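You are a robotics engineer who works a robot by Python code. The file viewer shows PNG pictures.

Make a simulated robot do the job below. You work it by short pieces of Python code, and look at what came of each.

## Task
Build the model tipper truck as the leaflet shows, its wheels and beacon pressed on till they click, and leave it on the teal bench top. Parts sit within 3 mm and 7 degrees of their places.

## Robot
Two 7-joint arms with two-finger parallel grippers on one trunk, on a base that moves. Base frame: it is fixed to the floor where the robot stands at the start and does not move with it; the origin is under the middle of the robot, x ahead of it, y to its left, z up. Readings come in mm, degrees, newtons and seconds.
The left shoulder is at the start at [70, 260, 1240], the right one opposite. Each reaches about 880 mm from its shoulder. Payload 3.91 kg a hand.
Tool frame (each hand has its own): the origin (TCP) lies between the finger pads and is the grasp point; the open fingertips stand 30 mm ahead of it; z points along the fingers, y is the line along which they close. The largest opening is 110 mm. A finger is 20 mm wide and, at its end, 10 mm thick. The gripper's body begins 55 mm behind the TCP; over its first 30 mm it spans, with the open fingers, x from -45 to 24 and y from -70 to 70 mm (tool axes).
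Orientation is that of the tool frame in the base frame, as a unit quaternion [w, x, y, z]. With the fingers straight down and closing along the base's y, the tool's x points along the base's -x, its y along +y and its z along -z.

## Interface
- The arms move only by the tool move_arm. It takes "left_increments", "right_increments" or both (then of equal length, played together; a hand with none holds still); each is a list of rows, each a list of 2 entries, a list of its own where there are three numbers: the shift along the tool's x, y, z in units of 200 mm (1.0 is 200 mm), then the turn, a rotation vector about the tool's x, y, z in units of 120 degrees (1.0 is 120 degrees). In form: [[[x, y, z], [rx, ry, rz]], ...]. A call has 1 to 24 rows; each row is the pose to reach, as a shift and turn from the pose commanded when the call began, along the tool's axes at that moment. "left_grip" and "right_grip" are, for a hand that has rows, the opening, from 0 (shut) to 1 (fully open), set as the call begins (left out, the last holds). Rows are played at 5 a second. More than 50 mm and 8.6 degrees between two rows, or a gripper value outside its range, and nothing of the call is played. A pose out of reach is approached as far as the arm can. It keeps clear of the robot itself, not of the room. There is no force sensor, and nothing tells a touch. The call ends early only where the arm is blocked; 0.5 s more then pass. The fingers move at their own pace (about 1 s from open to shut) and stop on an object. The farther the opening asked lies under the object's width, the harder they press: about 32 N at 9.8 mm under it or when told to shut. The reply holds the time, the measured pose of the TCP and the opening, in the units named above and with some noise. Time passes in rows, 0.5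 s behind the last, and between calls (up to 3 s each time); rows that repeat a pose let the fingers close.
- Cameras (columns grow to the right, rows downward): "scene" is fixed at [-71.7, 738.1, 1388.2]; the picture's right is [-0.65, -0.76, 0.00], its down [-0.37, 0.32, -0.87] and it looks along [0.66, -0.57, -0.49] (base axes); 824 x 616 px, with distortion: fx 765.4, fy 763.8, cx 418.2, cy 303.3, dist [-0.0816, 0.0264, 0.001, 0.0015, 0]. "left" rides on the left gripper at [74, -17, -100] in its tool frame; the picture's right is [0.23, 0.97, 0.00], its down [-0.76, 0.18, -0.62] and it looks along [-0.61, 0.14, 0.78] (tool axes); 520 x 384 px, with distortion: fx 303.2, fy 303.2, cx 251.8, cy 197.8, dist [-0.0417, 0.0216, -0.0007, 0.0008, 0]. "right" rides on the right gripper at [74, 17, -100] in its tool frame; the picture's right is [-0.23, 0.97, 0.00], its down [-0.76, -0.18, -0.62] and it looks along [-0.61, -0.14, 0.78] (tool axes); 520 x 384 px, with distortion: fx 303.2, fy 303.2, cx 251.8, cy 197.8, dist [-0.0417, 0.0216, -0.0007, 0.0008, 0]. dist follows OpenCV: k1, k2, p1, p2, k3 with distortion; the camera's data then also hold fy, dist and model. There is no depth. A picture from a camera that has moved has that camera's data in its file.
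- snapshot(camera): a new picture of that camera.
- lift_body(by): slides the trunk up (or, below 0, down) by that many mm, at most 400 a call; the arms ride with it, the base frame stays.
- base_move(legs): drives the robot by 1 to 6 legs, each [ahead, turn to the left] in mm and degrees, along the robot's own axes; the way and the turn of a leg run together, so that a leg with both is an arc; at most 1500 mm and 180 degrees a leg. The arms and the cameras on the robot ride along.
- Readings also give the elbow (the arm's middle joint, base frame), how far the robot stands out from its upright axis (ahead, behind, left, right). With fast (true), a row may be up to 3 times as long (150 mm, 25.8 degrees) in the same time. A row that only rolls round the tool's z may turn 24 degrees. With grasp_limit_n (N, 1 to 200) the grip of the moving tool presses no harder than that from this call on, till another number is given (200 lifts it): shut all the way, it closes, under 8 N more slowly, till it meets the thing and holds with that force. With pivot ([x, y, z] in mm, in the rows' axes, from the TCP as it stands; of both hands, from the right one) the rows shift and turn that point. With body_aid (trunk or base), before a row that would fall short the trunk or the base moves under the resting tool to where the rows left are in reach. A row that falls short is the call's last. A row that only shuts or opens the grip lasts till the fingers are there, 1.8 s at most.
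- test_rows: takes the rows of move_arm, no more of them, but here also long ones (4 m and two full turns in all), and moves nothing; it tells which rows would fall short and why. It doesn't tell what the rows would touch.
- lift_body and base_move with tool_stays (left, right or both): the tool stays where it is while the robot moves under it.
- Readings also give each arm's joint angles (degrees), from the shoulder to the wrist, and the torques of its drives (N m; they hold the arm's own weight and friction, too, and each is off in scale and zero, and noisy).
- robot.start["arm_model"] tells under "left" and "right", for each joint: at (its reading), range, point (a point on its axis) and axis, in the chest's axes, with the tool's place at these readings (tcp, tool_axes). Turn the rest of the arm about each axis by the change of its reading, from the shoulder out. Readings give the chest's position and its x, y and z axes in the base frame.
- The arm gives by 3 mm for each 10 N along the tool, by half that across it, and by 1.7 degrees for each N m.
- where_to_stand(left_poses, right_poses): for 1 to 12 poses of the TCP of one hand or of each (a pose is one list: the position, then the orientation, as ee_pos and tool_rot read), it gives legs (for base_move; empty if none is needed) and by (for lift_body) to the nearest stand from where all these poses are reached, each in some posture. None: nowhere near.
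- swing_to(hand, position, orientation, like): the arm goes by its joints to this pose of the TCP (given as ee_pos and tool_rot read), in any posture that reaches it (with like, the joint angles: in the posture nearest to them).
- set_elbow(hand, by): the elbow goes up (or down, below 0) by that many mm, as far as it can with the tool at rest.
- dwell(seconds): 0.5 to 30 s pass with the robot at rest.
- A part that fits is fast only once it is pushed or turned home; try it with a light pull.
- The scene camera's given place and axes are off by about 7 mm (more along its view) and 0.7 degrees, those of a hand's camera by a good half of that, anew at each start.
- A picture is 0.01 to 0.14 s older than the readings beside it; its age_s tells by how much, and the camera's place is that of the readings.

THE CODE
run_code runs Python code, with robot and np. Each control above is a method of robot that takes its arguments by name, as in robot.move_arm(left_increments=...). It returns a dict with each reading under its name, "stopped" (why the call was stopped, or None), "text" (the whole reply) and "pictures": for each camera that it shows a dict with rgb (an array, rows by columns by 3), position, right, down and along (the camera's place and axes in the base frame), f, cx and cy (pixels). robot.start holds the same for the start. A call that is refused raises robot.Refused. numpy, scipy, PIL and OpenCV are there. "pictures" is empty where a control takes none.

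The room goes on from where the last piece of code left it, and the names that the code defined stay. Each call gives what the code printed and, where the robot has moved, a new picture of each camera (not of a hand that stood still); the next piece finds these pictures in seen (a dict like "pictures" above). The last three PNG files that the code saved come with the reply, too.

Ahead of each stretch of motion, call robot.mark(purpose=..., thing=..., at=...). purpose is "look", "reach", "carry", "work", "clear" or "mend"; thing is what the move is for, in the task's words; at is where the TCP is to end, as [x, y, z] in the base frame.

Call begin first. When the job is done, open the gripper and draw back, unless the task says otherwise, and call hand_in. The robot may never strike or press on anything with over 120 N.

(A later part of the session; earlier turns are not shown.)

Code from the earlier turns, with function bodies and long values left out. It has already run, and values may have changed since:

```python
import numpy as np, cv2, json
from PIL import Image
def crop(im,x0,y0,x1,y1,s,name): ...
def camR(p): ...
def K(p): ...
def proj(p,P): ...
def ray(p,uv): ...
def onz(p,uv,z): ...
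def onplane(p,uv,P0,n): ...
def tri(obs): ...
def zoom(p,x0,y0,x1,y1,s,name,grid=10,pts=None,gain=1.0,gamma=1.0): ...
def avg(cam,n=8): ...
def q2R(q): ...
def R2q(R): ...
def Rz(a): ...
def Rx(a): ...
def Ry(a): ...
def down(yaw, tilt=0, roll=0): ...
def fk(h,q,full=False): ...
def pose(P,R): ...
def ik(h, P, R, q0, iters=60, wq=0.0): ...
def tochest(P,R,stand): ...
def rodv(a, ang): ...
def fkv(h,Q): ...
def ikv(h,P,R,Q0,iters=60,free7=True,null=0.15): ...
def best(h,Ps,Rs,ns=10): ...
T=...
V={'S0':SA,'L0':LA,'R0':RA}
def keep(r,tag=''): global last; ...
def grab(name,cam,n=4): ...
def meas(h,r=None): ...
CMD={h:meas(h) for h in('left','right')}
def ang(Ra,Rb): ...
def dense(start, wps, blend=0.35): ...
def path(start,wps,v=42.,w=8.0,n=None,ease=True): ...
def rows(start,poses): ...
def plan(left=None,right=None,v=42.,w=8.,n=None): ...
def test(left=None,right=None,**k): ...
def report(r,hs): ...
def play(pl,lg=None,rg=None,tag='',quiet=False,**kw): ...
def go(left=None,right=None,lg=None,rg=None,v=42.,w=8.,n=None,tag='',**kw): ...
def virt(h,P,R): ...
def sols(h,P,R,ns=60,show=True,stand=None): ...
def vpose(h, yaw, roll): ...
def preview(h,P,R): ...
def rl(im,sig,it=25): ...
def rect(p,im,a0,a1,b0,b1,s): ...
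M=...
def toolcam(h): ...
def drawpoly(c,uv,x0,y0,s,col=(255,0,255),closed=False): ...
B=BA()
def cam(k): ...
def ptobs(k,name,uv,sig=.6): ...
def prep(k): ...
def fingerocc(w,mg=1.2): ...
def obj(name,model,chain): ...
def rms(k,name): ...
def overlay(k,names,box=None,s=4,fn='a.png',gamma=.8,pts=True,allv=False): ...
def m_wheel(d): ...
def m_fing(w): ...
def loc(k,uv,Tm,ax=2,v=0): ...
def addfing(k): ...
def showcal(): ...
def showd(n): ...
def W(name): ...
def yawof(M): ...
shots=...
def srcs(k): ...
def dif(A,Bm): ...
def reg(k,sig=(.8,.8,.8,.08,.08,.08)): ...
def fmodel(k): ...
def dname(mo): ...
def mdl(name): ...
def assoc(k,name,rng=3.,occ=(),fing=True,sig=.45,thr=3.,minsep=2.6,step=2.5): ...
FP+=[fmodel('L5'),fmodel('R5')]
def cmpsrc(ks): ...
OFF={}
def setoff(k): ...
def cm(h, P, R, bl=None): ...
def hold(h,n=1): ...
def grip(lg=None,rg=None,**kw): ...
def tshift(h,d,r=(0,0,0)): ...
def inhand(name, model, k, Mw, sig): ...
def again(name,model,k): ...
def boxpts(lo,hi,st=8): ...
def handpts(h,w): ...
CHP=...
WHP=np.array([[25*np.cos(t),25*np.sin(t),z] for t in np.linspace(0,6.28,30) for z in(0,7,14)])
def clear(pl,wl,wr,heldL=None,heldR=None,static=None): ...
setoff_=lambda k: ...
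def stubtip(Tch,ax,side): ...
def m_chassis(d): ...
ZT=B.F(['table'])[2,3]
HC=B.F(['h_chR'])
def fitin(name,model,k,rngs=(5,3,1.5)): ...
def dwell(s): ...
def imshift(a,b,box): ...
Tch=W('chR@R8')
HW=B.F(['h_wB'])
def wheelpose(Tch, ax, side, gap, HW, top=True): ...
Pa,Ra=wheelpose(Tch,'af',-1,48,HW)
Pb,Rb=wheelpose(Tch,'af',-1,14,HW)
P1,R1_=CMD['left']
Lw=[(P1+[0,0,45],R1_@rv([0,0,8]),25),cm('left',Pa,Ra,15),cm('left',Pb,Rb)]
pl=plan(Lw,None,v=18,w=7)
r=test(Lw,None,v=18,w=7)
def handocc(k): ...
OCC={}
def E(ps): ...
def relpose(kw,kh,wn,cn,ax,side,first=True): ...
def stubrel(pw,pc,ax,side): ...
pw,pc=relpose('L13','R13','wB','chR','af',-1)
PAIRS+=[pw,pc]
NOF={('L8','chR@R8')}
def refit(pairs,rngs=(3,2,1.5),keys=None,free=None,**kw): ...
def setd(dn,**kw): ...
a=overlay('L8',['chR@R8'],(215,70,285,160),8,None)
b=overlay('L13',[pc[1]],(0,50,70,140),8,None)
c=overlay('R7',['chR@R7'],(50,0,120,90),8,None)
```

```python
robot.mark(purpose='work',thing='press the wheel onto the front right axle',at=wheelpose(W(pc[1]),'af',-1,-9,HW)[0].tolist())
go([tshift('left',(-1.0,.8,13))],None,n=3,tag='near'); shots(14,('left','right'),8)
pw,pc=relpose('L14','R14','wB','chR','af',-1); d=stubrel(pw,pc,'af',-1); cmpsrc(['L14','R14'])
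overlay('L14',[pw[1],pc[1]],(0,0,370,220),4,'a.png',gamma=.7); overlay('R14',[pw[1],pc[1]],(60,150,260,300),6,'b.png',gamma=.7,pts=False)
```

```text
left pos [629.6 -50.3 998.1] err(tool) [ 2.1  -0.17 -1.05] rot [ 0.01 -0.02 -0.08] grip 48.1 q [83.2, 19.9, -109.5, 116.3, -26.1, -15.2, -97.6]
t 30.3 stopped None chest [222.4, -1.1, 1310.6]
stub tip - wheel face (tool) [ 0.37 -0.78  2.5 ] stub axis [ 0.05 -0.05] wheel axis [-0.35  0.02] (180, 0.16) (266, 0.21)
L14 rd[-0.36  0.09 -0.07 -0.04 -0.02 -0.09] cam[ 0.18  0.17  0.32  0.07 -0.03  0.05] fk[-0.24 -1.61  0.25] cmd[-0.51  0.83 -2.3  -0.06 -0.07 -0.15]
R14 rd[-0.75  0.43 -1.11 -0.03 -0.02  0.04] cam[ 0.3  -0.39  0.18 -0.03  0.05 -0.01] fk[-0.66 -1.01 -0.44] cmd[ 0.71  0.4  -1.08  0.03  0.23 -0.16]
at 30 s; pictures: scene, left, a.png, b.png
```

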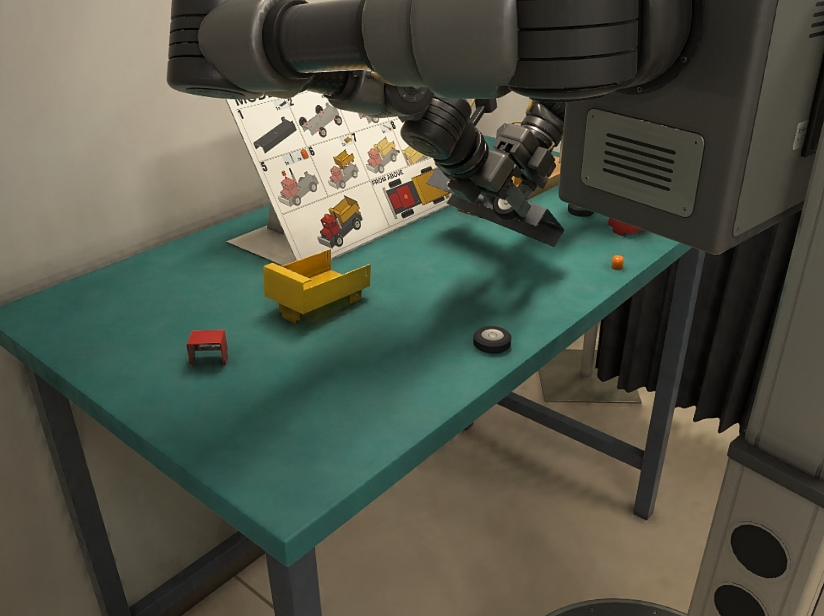

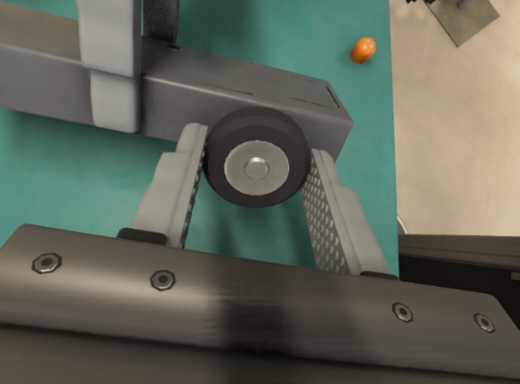

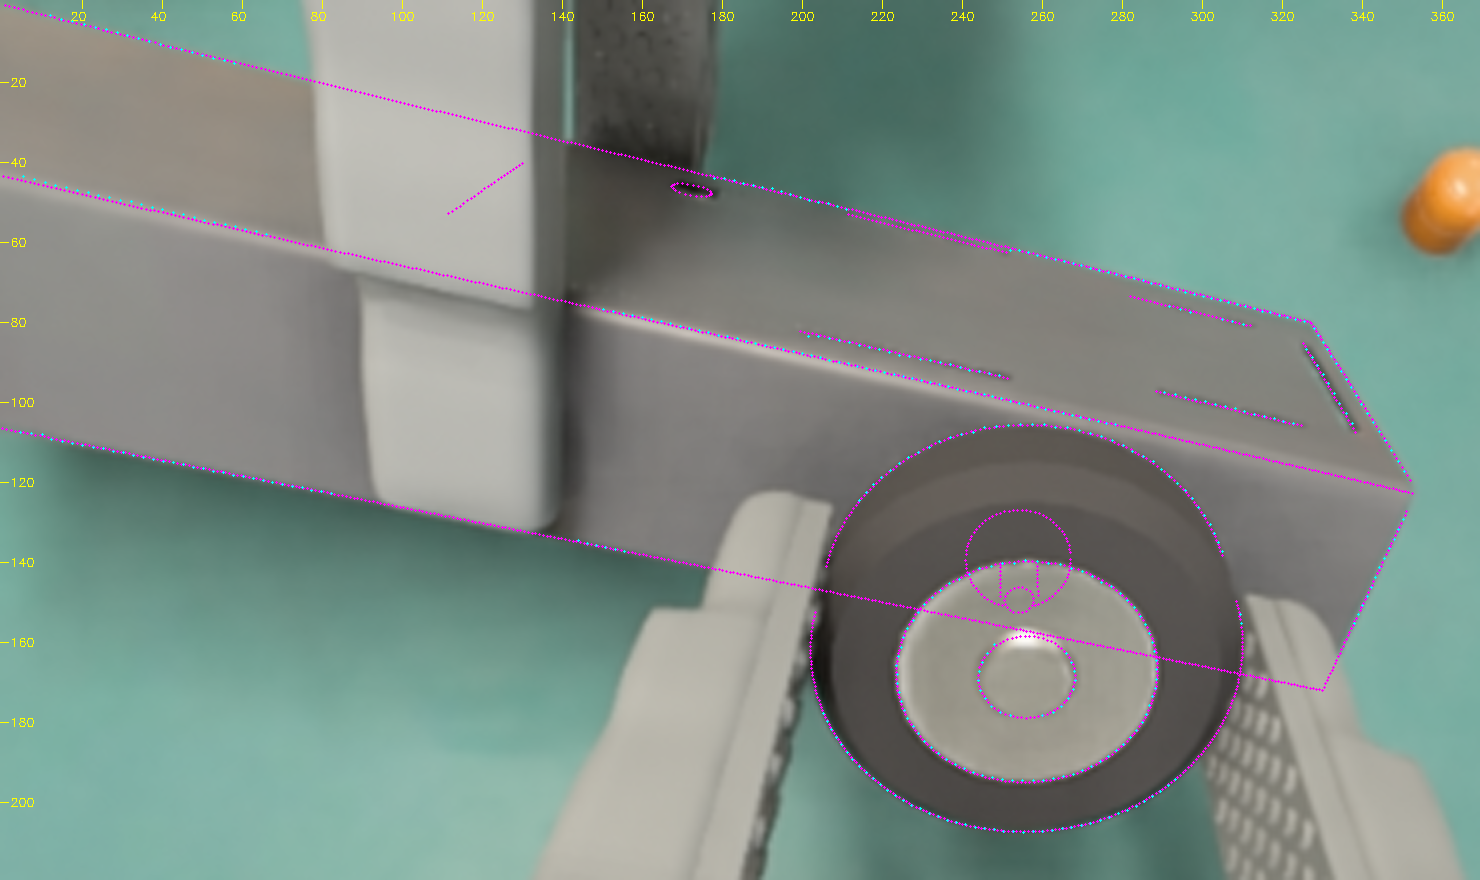

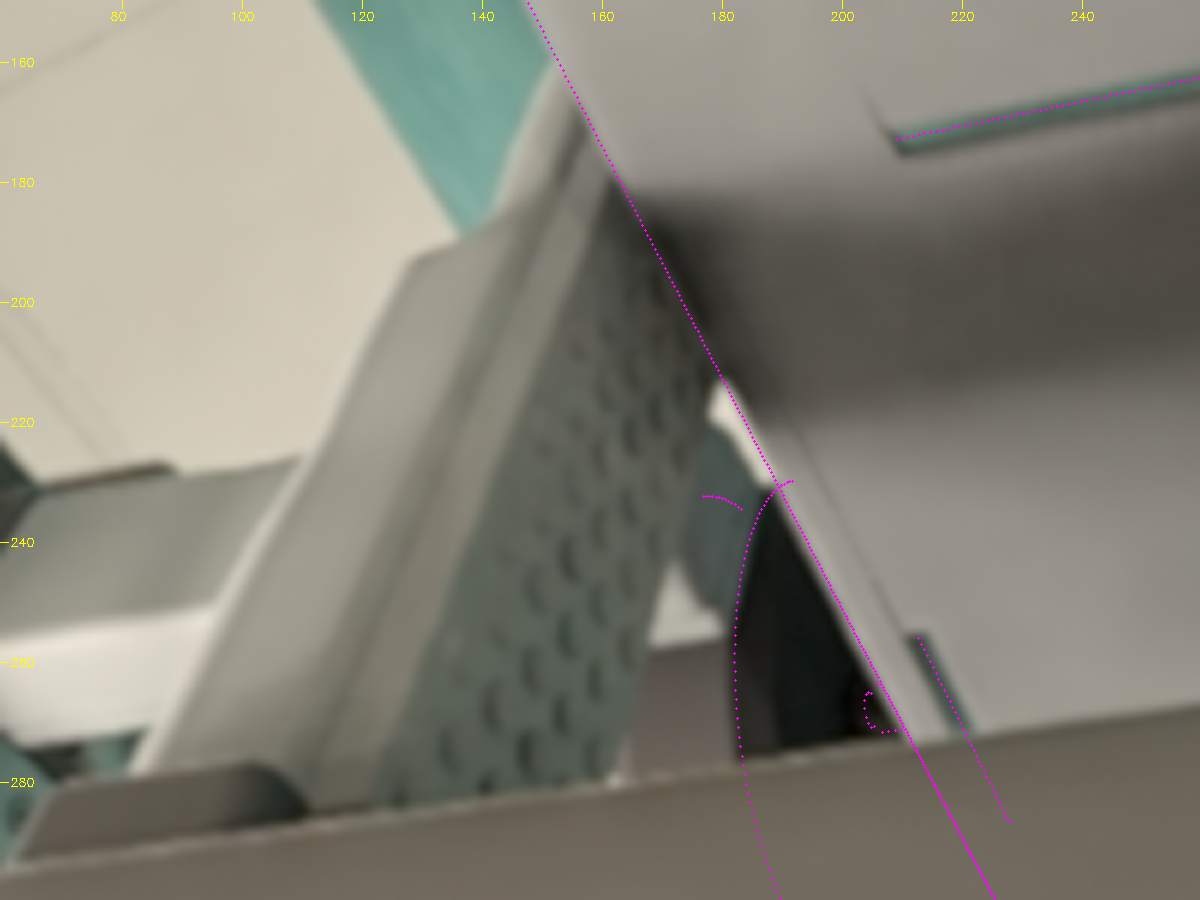

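```python
p=avg('right',30); a=zoom(p,175,235,235,285,14,None,10,gain=4,gamma=.7); b=zoom(V['R8'],175,235,235,285,14,None,10)
Image.fromarray(np.hstack([a,b])).save('a.png')
Tw=W(pw[1]); 
for rr in(2.5,4,7): print(rr,proj(cam('R14'),ap(Tw,rr*rad(2,np.linspace(0,6.28,9)[:-1]))).round(1).tolist())
```

```text
2.5 [[200.8, 271.9], [200.0, 269.2], [199.9, 266.2], [200.7, 264.6], [201.8, 265.4], [202.6, 268.1], [202.6, 271.1], [201.9, 272.7]]
4 [[200.5, 273.9], [199.2, 269.6], [199.1, 264.7], [200.3, 262.2], [202.1, 263.5], [203.3, 267.8], [203.4, 272.5], [202.3, 275.1]]
7 [[199.9, 278.0], [197.5, 270.3], [197.4, 261.6], [199.6, 257.4], [202.6, 259.8], [204.8, 267.1], [205.0, 275.4], [203.0, 280.0]]
at 30 s; pictures: a.png
```

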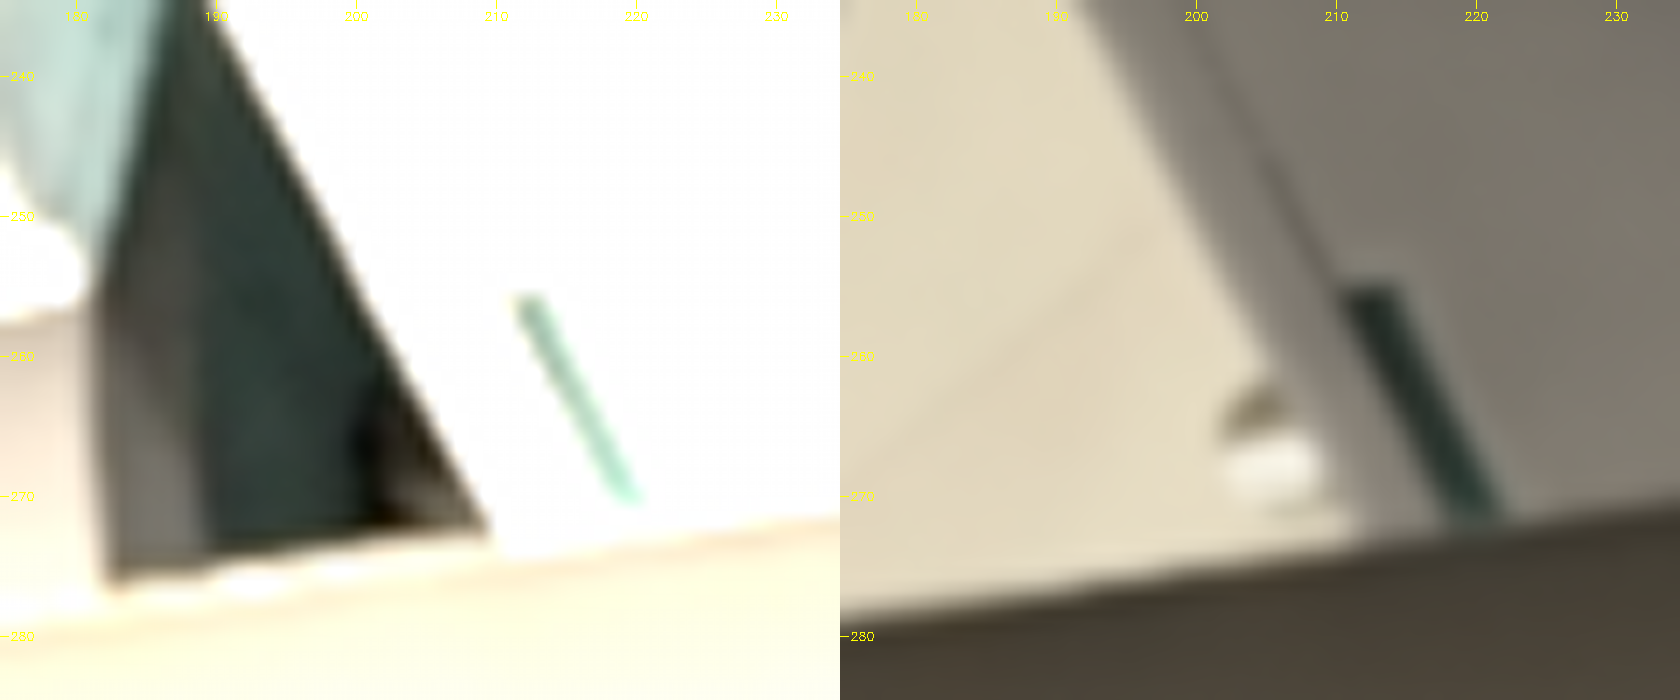

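```python
setd('d_chassis',sl=13.)
N=[14]
def nxt(cams=('left','right'),na=6):
    N[0]+=1; shots(N[0],cams,na); return N[0]
def wstep(hw,wn,cn,ax,side,d,n=3,tag='ins',show=True):
    global pw,pc
    hh='right' if hw=='left' else 'left'
    if d is not None:
        play({hw:path(CMD[hw],[tshift(hw,d)],n=n,ease=False)},tag=tag,quiet=True)
    i=nxt(); kw,kh=hw[0].upper()+str(i),hh[0].upper()+str(i)
    pw,pc=relpose(kw,kh,wn,cn,ax,side); dd=stubrel(pw,pc,ax,side); print(kw,'wheel in tool',B.F(['h_'+wn])[:3,3],'grip',last[hw+'_grip_width'],last[hh+'_grip_width'])
    for k in(kw,kh):
        A,C,F,Cm=srcs(k); Rw_=CMD[hw][1]; print(' ',k,'read-cmd',Rw_.T@dif(Cm,A)[:3],'cam-cmd',Rw_.T@dif(Cm,C)[:3],Rw_.T@dif(Cm,C)[3:],'tq',last[V[k]['cam']+'_joint torques'])
    if show: overlay(kw,[pw[1],pc[1]],(0,0,520,240),3,'a.png',gamma=.7)
    return dd
for k in('L14','R14'):
    A,C,F,Cm=srcs(k); Rw_=CMD['left'][1]; print(' ',k,'read-cmd',Rw_.T@dif(Cm,A)[:3],'cam-cmd',Rw_.T@dif(Cm,C)[:3],Rw_.T@dif(Cm,C)[3:],'tq',last[V[k]['cam']+'_joint torques'])
d=wstep('left','wB','chR','af',-1,(.3,-.6,7),n=4)
```

```text
L14 read-cmd [ 2.1  -0.17 -1.05] cam-cmd [ 2.32 -0.72 -1.37] [ 0.11 -0.14 -0.17] tq [14.16, 0.56, 6.23, 1.34, 1.64, -0.19, 0.02]
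  R14 read-cmd [-0.03  1.46 -0.01] cam-cmd [ 1.46  0.39 -0.33] [0.23 0.06 0.02] tq [20.04, 2.18, 10.07, 0.74, 1.55, 0.4, -0.05]
stub tip - wheel face (tool) [ 0.82  0.42 -5.5 ] stub axis [ 0.1  -0.19] wheel axis [-0.41  0.02] (179, 0.17) (271, 0.2)
L15 wheel in tool [ 0.18  0.03 31.55] grip 48.1 69.3
  L15 read-cmd [ 1.55 -0.78  0.1 ] cam-cmd [ 0.32 -2.82 -1.3 ] [ 0.02 -0.09 -0.28] tq [14.07, 1.42, 5.96, 1.43, 1.46, -0.25, -0.05]
  R15 read-cmd [ 0.23 -0.53  1.42] cam-cmd [ 1.41  0.26 -0.1 ] [0.26 0.12 0.1 ] tq [19.82, 1.64, 10.24, 1.2, 1.67, 0.49, -0.03]
at 31 s; pictures: scene, left, a.png
```

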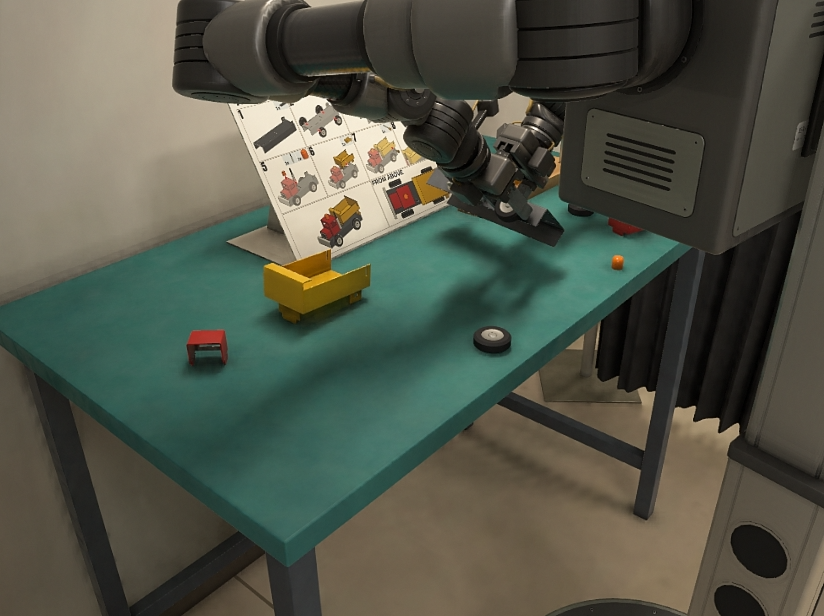

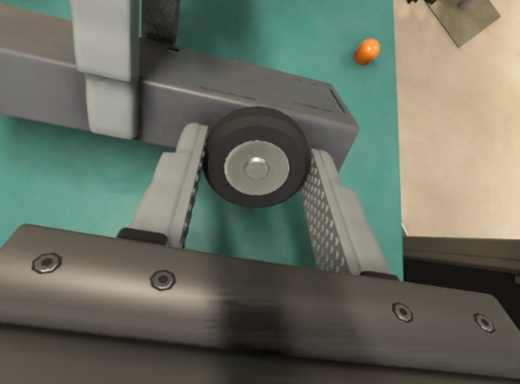

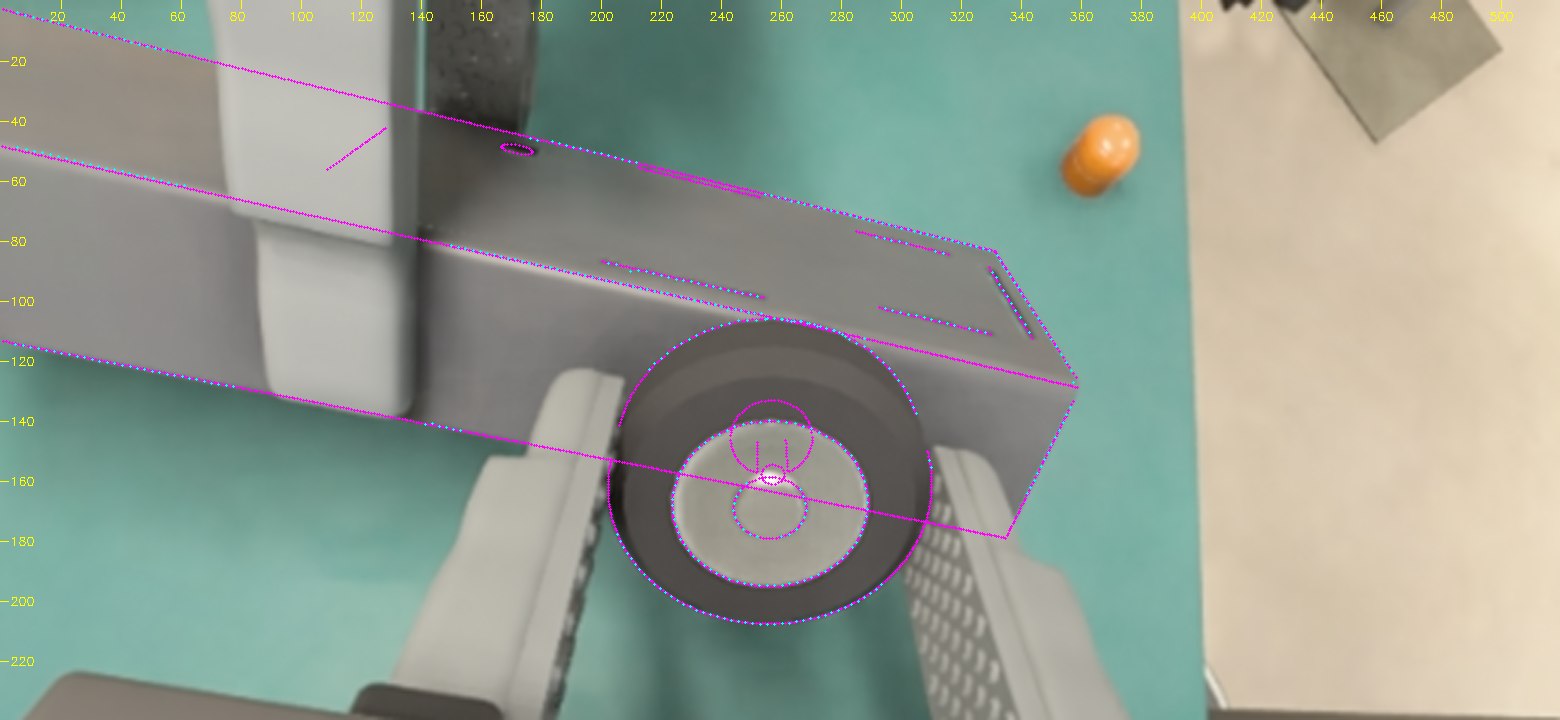

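```python
d=wstep('left','wB','chR','af',-1,(.3,.2,11.5),n=6)
```

```text
stub tip - wheel face (tool) [  0.45   0.25 -10.21] stub axis [ 0.23 -0.04] wheel axis [-0.49  0.01] (179, 0.18) (264, 0.23)
L16 wheel in tool [ 0.17  0.04 31.56] grip 48.1 69.3
  L16 read-cmd [ 2.43 -0.8  -3.13] cam-cmd [-0.38 -2.5  -5.31] [ 0.38 -0.05 -0.18] tq [12.76, -0.95, 5.22, 0.28, 1.31, -0.34, 0.03]
  R16 read-cmd [-0.12  0.5   3.32] cam-cmd [ 1.78 -0.18  3.4 ] [ 0.52  0.43 -0.1 ] tq [21.44, -0.08, 12.9, 3.59, 3.17, 1.53, 0.33]
at 33 s; pictures: scene, left, a.png
```

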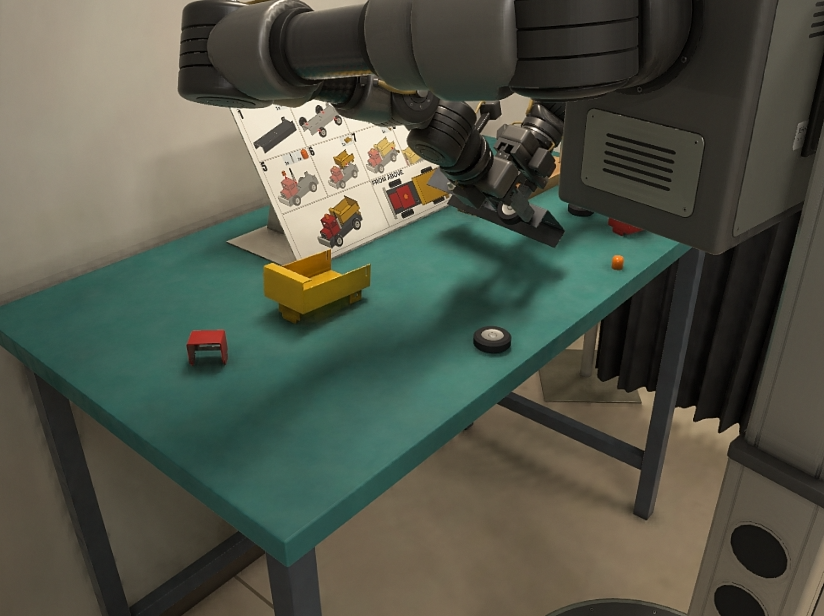

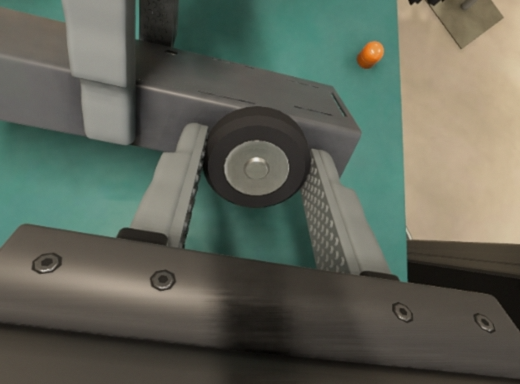

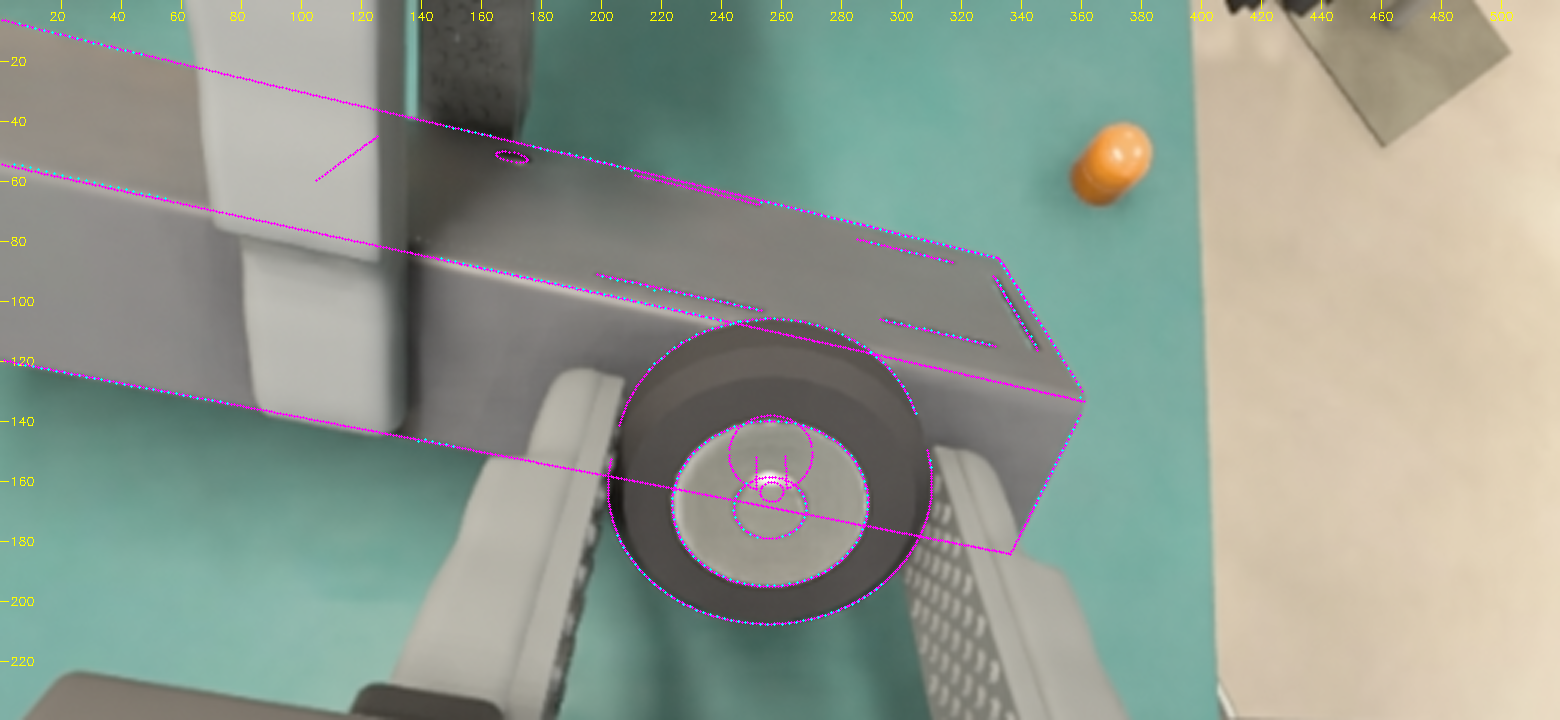

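```python
def force(h,rd,rd0,P=None):
    q=np.array(rd[h+'_joint angles']); p,r,pts,ax=fk(h,q,True)
    if P is not None: p=np.array(P)-rd['chest position']
    J=np.cross(ax,p-pts)/1000; dt=np.array(rd[h+'_joint torques'])-rd0[h+'_joint torques']; w=np.array([1/.6,1/.6,1/.4,1/.4,1/.12,1/.12,1/.1])
    return np.linalg.lstsq(J*w[:,None],dt*w,rcond=None)[0]   # force the hand exerts
RD0=V['L15']['rd']
def forces(hw,rd0):
    P=meas(hw)[0]+CMD[hw][1][:,2]*30
    for h in('left','right'): print('  F',h,CMD[hw][1].T@force(h,last,rd0,P))
forces('left',RD0)
d=wstep('left','wB','chR','af',-1,(0,0,8),n=4); forces('left',RD0)
```

```text
F left [-0.32 -0.68  8.77]
  F right [ 1.4   1.14 -6.97]
stub tip - wheel face (tool) [  0.43   0.16 -10.37] stub axis [ 0.74 -0.23] wheel axis [ 0.04 -0.07] (180, 0.18) (256, 0.27)
L17 wheel in tool [ 0.22  0.04 31.49] grip 48.1 69.5
  L17 read-cmd [-0.42 -1.73 -7.59] cam-cmd [ 0.27 -1.56 -7.36] [0.65 0.08 0.01] tq [11.24, -3.36, 4.66, -0.87, 1.34, -0.32, -0.04]
  R17 read-cmd [ 0.28 -0.47  6.16] cam-cmd [ 0.88 -0.92  7.72] [0.98 0.98 0.07] tq [23.87, -4.68, 16.15, 5.94, 5.13, 2.84, 0.7]
  F left [-0.2  -1.27 18.  ]
  F right [  0.64   2.59 -16.14]
at 34 s; pictures: scene, right, left, a.png
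```

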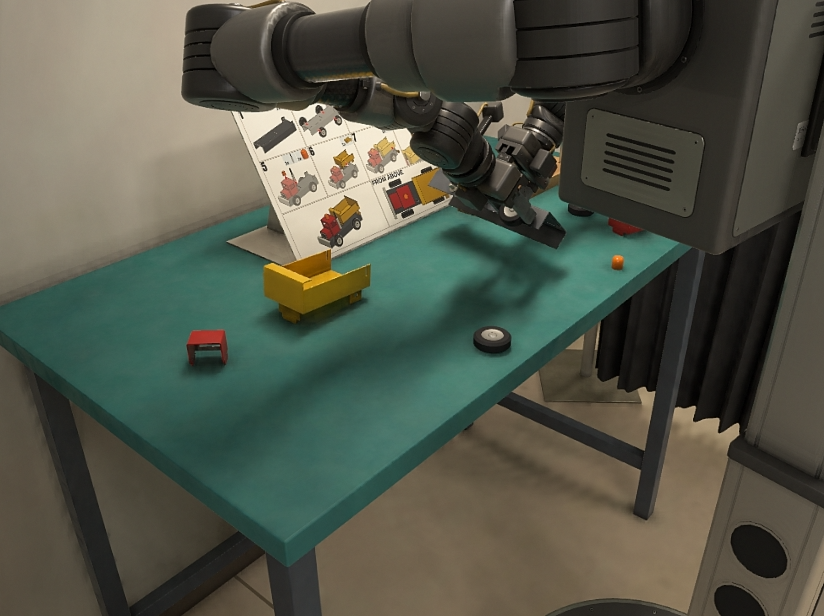

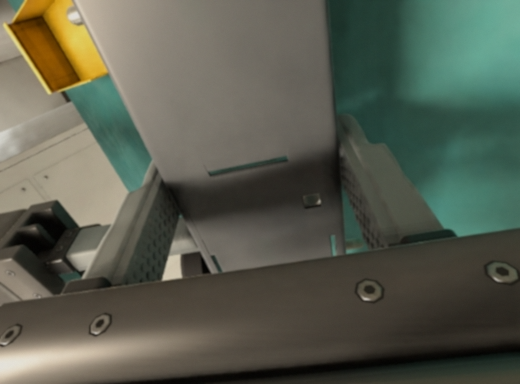

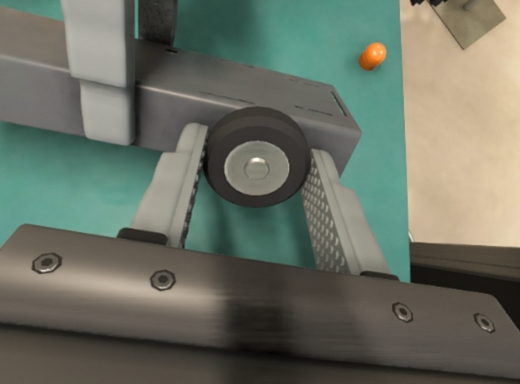

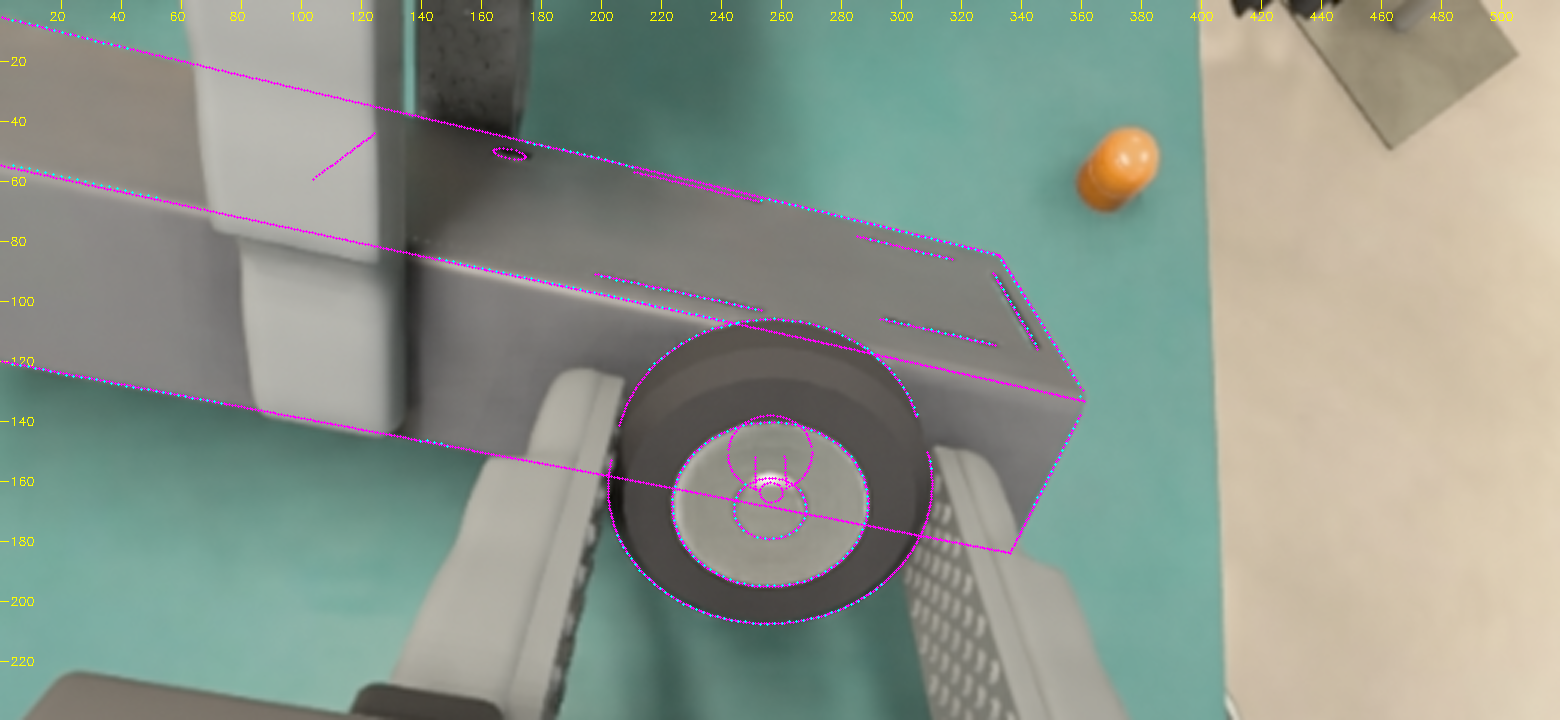

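```python
robot.mark(purpose='work',thing='light pull to check the front right wheel',at=(meas('left')[0]-CMD['left'][1][:,2]*9).tolist())
d=wstep('left','wB','chR','af',-1,(0,0,-18.3),n=5); forces('left',RD0)
```

```text
stub tip - wheel face (tool) [  0.56   0.1  -10.52] stub axis [ 0.54 -0.17] wheel axis [-0.03 -0.08] (180, 0.19) (255, 0.22)
L18 wheel in tool [ 0.21  0.02 31.49] grip 48.1 69.7
  L18 read-cmd [ 0.26 -0.74  1.29] cam-cmd [ 0.29 -1.95  1.21] [-0.15 -0.51 -0.08] tq [14.58, 1.49, 5.88, 2.1, 1.01, 0.32, -0.08]
  R18 read-cmd [-1.03  0.05 -1.84] cam-cmd [ 0.42  0.32 -1.51] [ 0.19  0.1  -0.  ] tq [20.06, 4.13, 10.09, -0.94, 1.45, 0.07, 0.01]
  F left [-0.93  2.24 -4.44]
  F right [ 3.28 -2.62  2.58]
at 36 s; pictures: scene, right, left, a.png
```

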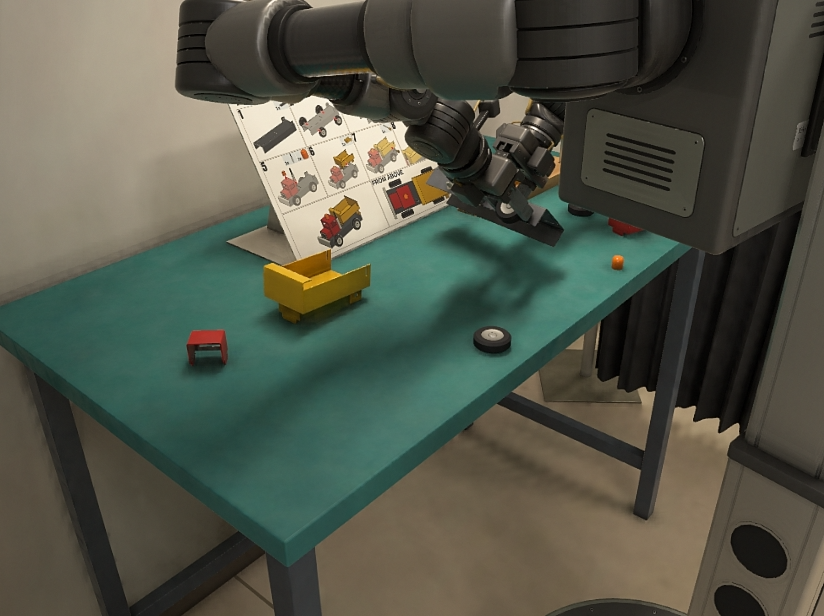

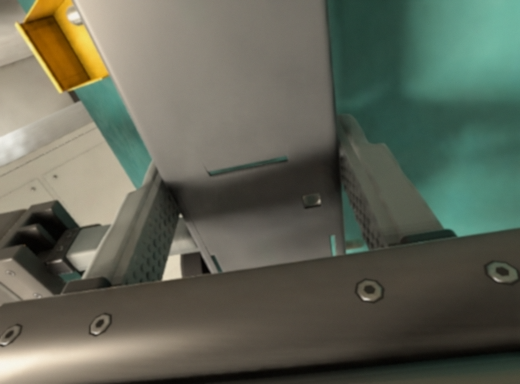

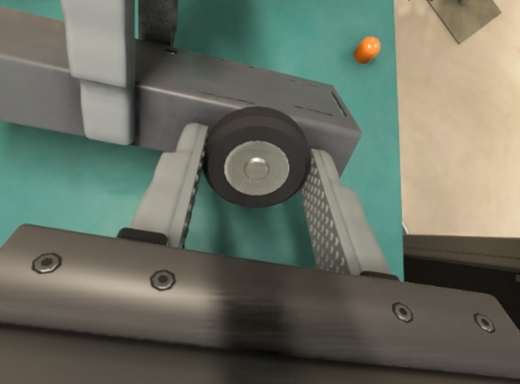

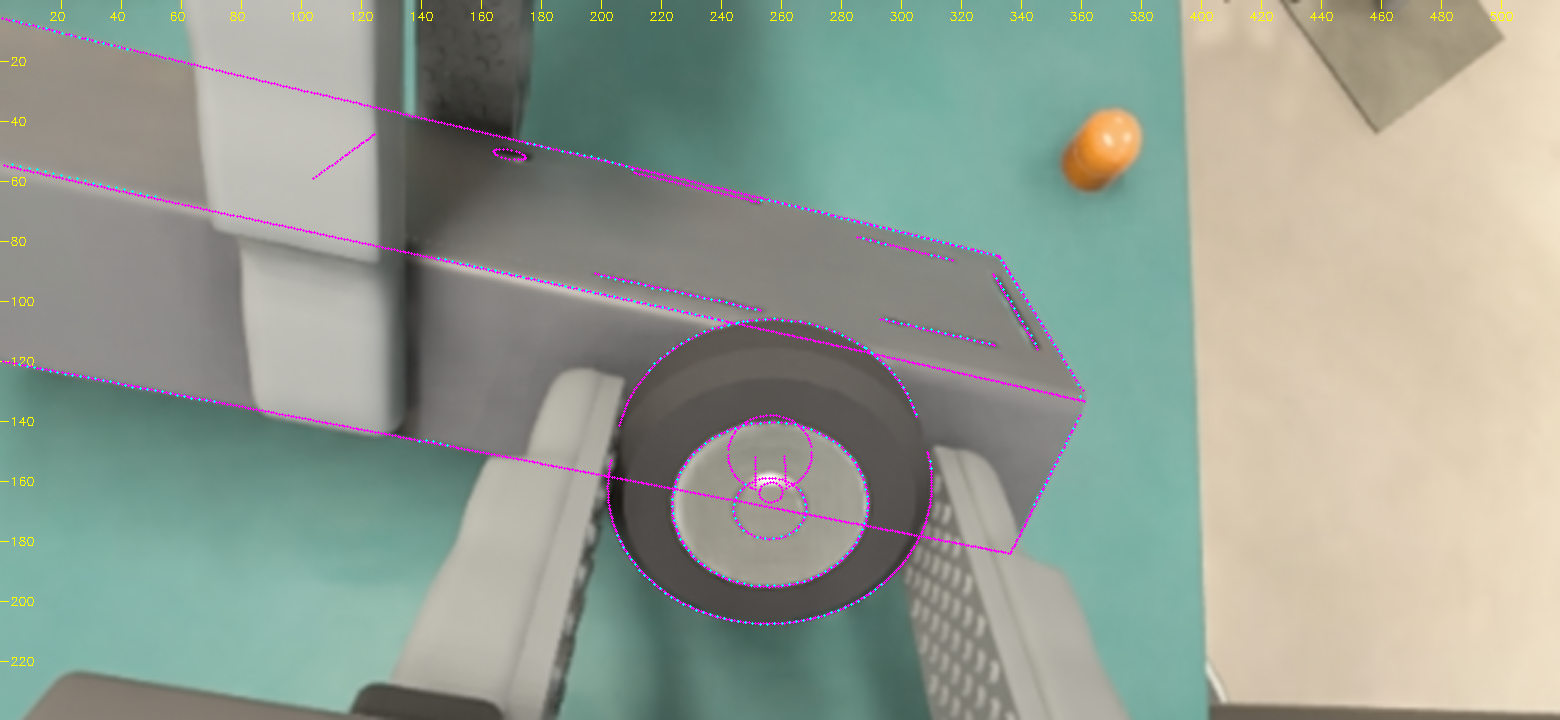

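```python
d=wstep('left','wB','chR','af',-1,(0,0,-3),n=2,show=False); forces('left',RD0)
```

```text
stub tip - wheel face (tool) [  0.54   0.19 -10.33] stub axis [ 0.23 -0.15] wheel axis [-0.39 -0.08] (181, 0.17) (269, 0.19)
L19 wheel in tool [ 0.17  0.02 31.49] grip 48.1 69.7
  L19 read-cmd [ 0.89 -1.97  2.54] cam-cmd [ 0.44 -2.2   1.2 ] [-0.38 -0.54 -0.07] tq [15.39, 2.35, 6.1, 2.61, 1.01, 0.2, 0.06]
  R19 read-cmd [-1.37  1.23 -3.48] cam-cmd [ 1.4  -0.14 -2.64] [ 0.04 -0.32 -0.06] tq [19.66, 5.17, 8.41, -1.44, 0.49, -0.37, -0.09]
  F left [-0.98  2.13 -7.91]
  F right [ 3.1  -2.5   6.31]
at 36 s; pictures: scene
```

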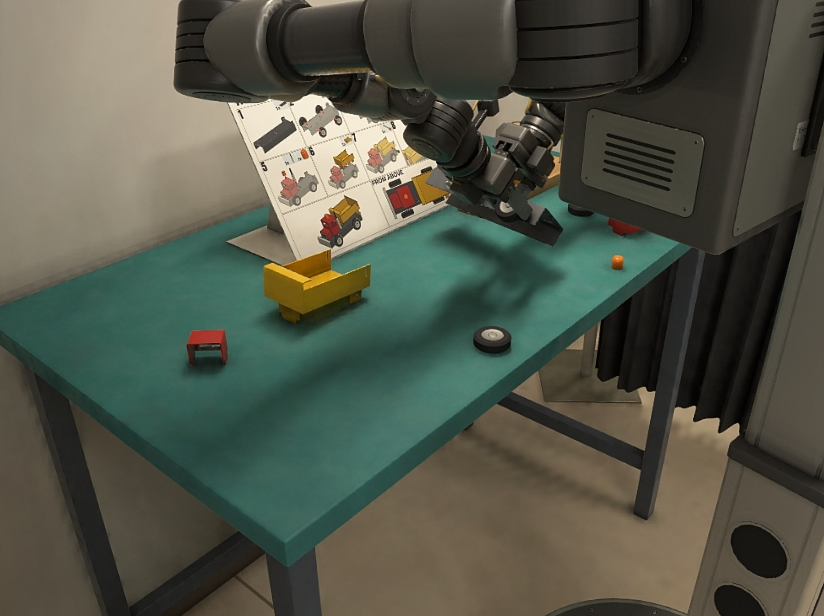

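```python
def mk(purpose,thing,at): robot.mark(purpose=purpose,thing=thing,at=[float(x) for x in at])
a=W('wA2')[:3,3]; OFF['left']=np.array([1.5,-.5,.5,0,.1,0])
mk('clear','front right wheel',meas('left')[0]-CMD['left'][1][:,2]*30)
play({'left':[tshift('left',(0,0,4)),tshift('left',(0,0,4))]},lg=68,tag='open',quiet=True)
Lw=[tshift('left',(0,0,-45))+(20,),cm('left',(a[0],a[1],ZT+85),down(90),30),cm('left',(a[0],a[1],ZT+33),down(90))]
pl=plan(Lw,None,v=34,w=7); pl['left']+=[pl['left'][-1]]; clear(pl,68,70,None,ap(HC,CHP)); r=test(Lw,None,v=34,w=7)
def pickview(h,wn):
    i=nxt((h,)); k=h[0].upper()+str(i); p=(k,wn); refit([p],(8,4,2,1.5),keys=E([p]),free=['v_'+k,wn]); PAIRS.append(p)
    d=ap(inv(B.F(['v_'+k])),W(wn)[:3,3]); print('wheel in tool',d,rms(*p),'off',setoff(k)); overlay(k,[wn],(120,60,380,260),3,'a.png'); return d
if 'short' not in r['text']:
    mk('reach','second wheel',(a[0],a[1],ZT+30.5)); play(pl,tag='toA'); d=pickview('left','wA2')
```

```text
LR gap / height L / height R / static L,R
[[ 19  44  51  70  94 116 118 107  90  85  85]
 [113 125 113 101  89  78  67  49  17   2   2]
 [ 44  44  44  44  44  44  44  44  44  44  44]]
10 rows: every row is in reach
left pos [504.9  95.2 896.3] err(tool) [ 0.29 -2.77 -2.81] rot [-0.18  0.08 -0.16] grip 68.3 q [87.4, -1.6, -128.9, 130.4, -60.1, -26.1, -53.9]
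t 39.5 stopped None chest [222.1, -0.9, 1310.5]
wheel in tool [ 1.32  1.87 35.45] (218, 0.18) off [3.6  0.1  2.9  0.   0.11 0.17]
at 40 s; pictures: scene, left, a.png
```

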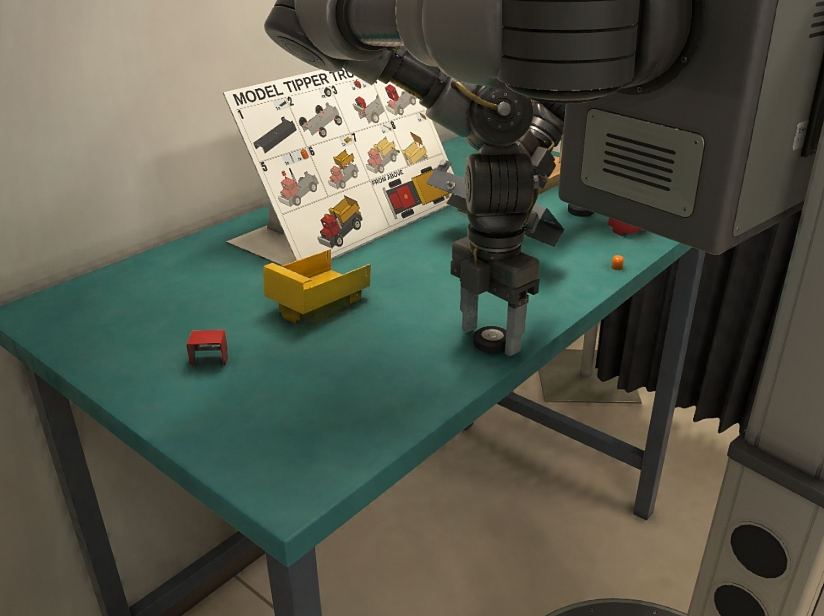

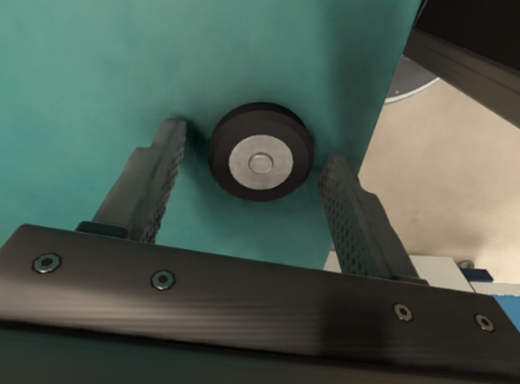

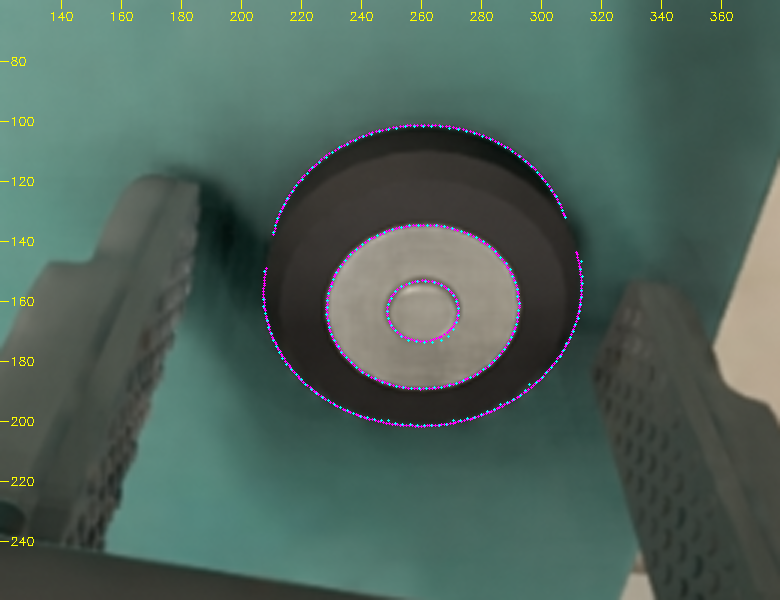

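```python
def takewheel(h,d,wn):
    play({h:[tshift(h,(d[0],d[1],d[2]-30.3))]},tag='low',quiet=True)
    play({h:hold(h,1)},**{('lg' if h=='left' else 'rg'):0},tag='close')
    i=nxt((h,)); B.frame('h_'+wn,T([0,0,30.6],np.diag([1.,-1,-1])),[2,.5,2,.3,.7,0]); fitin(wn,'wheel',h[0].upper()+str(i))
takewheel('left',d,'wA3')
```

```text
left pos [502.9  92.8 890.5] err(tool) [ 1.38 -2.63 -2.17] rot [-0.1  -0.   -0.08] grip 49.0 q [86.5, -2.0, -129.2, 129.6, -60.1, -26.6, -54.1]
t 41.3 stopped None chest [222.2, -1.1, 1310.4]
L21 wA3 in tool [-1.15 -0.09 29.92] rot [ 0.15 -0.18  0.  ] (184, 0.2)
at 41 s; pictures: scene, left
```

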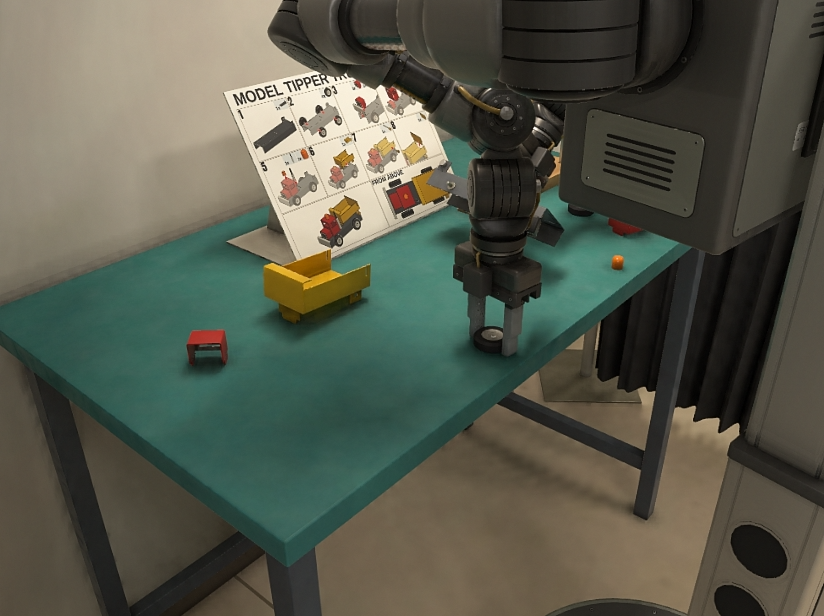

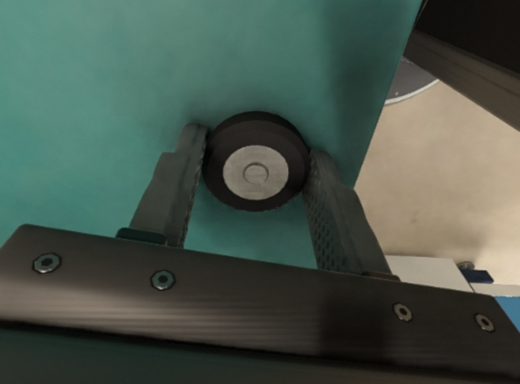

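```python
def wbox(c,yaw,lo,hi,st=10): return ap(T([c[0],c[1],ZT],Rz(yaw)),boxpts(lo,hi,st))
STAT=dict(tipper=wbox((693,259),98.4,(-130,-92,0),(0,0,77)),cab=wbox((608,-365),-10,(-28,-30,0),(28,30,82)),rack=wbox((805,-212),8.4,(0,-340,0),(72,0,26)),
 rackparts=np.vstack([wbox((805,-212),8.4,(25,-215,26),(45,-10,55)),wbox((805,-212),8.4,(28,-315,26),(44,-240,100))]),beacon=wbox((532,-224),0,(-10,-10,0),(10,10,22)),bonnet=wbox((715,400),-40,(-25,-25,0),(25,25,45)))
lb,lr=np.array([842,166,863.]),np.array([907,-258,863.]); up=np.array([150,22,258.])
STAT['leaf']=np.array([lb+(lr-lb)*a+up*b for a in np.linspace(0,1,40) for b in np.linspace(0,1,30)])
def statics(*ex): return np.vstack([v for k,v in STAT.items() if k not in ex])
Tch=T(*CMD['right'])@inv(T(*V['R13']['rd']['cmd']['right']))@W('chR@R13'); HW=B.F(['h_wA3'])
OFF['left']=np.array([1.2,-.9,1.5,0,.05,.15])
Pa,Ra=wheelpose(Tch,'ar',-1,48,HW); Pb,Rb=wheelpose(Tch,'ar',-1,14,HW); print(Pa,Pb)
P1,R1_=CMD['left']
Lw=[(P1+[3,0,55],R1_,25),cm('left',Pa+[-25,12,0],Ra,30),cm('left',Pa,Ra,12),cm('left',Pb,Rb)]
pl=plan(Lw,None,v=22,w=7); pl['left']+=[pl['left'][-1]]
def mounted(ax,side): dc=B.d('d_chassis'); return T([-dc[ax],side*(dc['W']/2+2.6),-dc['az']],Rx(-90*side))
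CH1=np.vstack([CHP,ap(mounted('af',-1),WHP)])
clear(pl,50,70,ap(HW,WHP),ap(HC,CH1),statics()); r=test(Lw,None,v=22,w=7)
if 'short' not in r['text']:
    mk('carry','wheel to the rear right axle',wheelpose(Tch,'ar',-1,-10,HW)[0])
    play(pl,tag='toStub'); d=wstep('left','wA3','chR','ar',-1,None)
```

```text
[ 768.61  -18.17 1031.86] [ 769.05  -42.29 1007.91]
LR gap / height L / height R / static L,R
[[ 87  95 100 101 103 108  94  79  68  60  57  57  57  57  54  52  45  29  23  23]
 [  9  30  49  59  64  70  75  81  87  93  99 105 112 118 125 129 127 113 106 106]
 [ 44  44  44  44  44  44  44  44  44  44  44  44  44  44  44  44  44  44  44  44]
 [139 142 142 132 119 108  98  91  88  90  94  99 104 109 114 120 108 101  98  98]
 [ 65  65  65  65  65  65  65  65  65  65  65  65  65  65  65  65  65  65  65  65]]
19 rows: every row is in reach
left pos [ 770.   -39.9 1004.9] err(tool) [-2.13 -2.15  0.03] rot [-0.19 -0.3  -0.09] grip 49.0 q [84.6, 17.6, -106.7, 88.7, -28.7, 9.1, -107.0]
t 45.9 stopped None chest [222.6, -0.5, 1316.2]
stub tip - wheel face (tool) [ 4.04  0.19 13.04] stub axis [-0.05  0.16] wheel axis [-0.48 -0.08] (183, 0.17) (255, 0.18)
L22 wheel in tool [-1.38  0.01 30.09] grip 49.0 69.7
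  L22 read-cmd [-2.13 -2.15  0.03] cam-cmd [-2.16 -4.42  0.4 ] [-0.01 -0.31  0.06] tq [16.96, 1.15, 6.31, 0.08, 1.59, 0.06, 0.01]
  R22 read-cmd [-0.68  0.07  0.35] cam-cmd [0.59 0.39 0.  ] [ 0.02 -0.2  -0.18] tq [19.92, 2.36, 10.02, 0.99, 1.59, 0.42, -0.04]
at 46 s; pictures: scene, left, a.png
```

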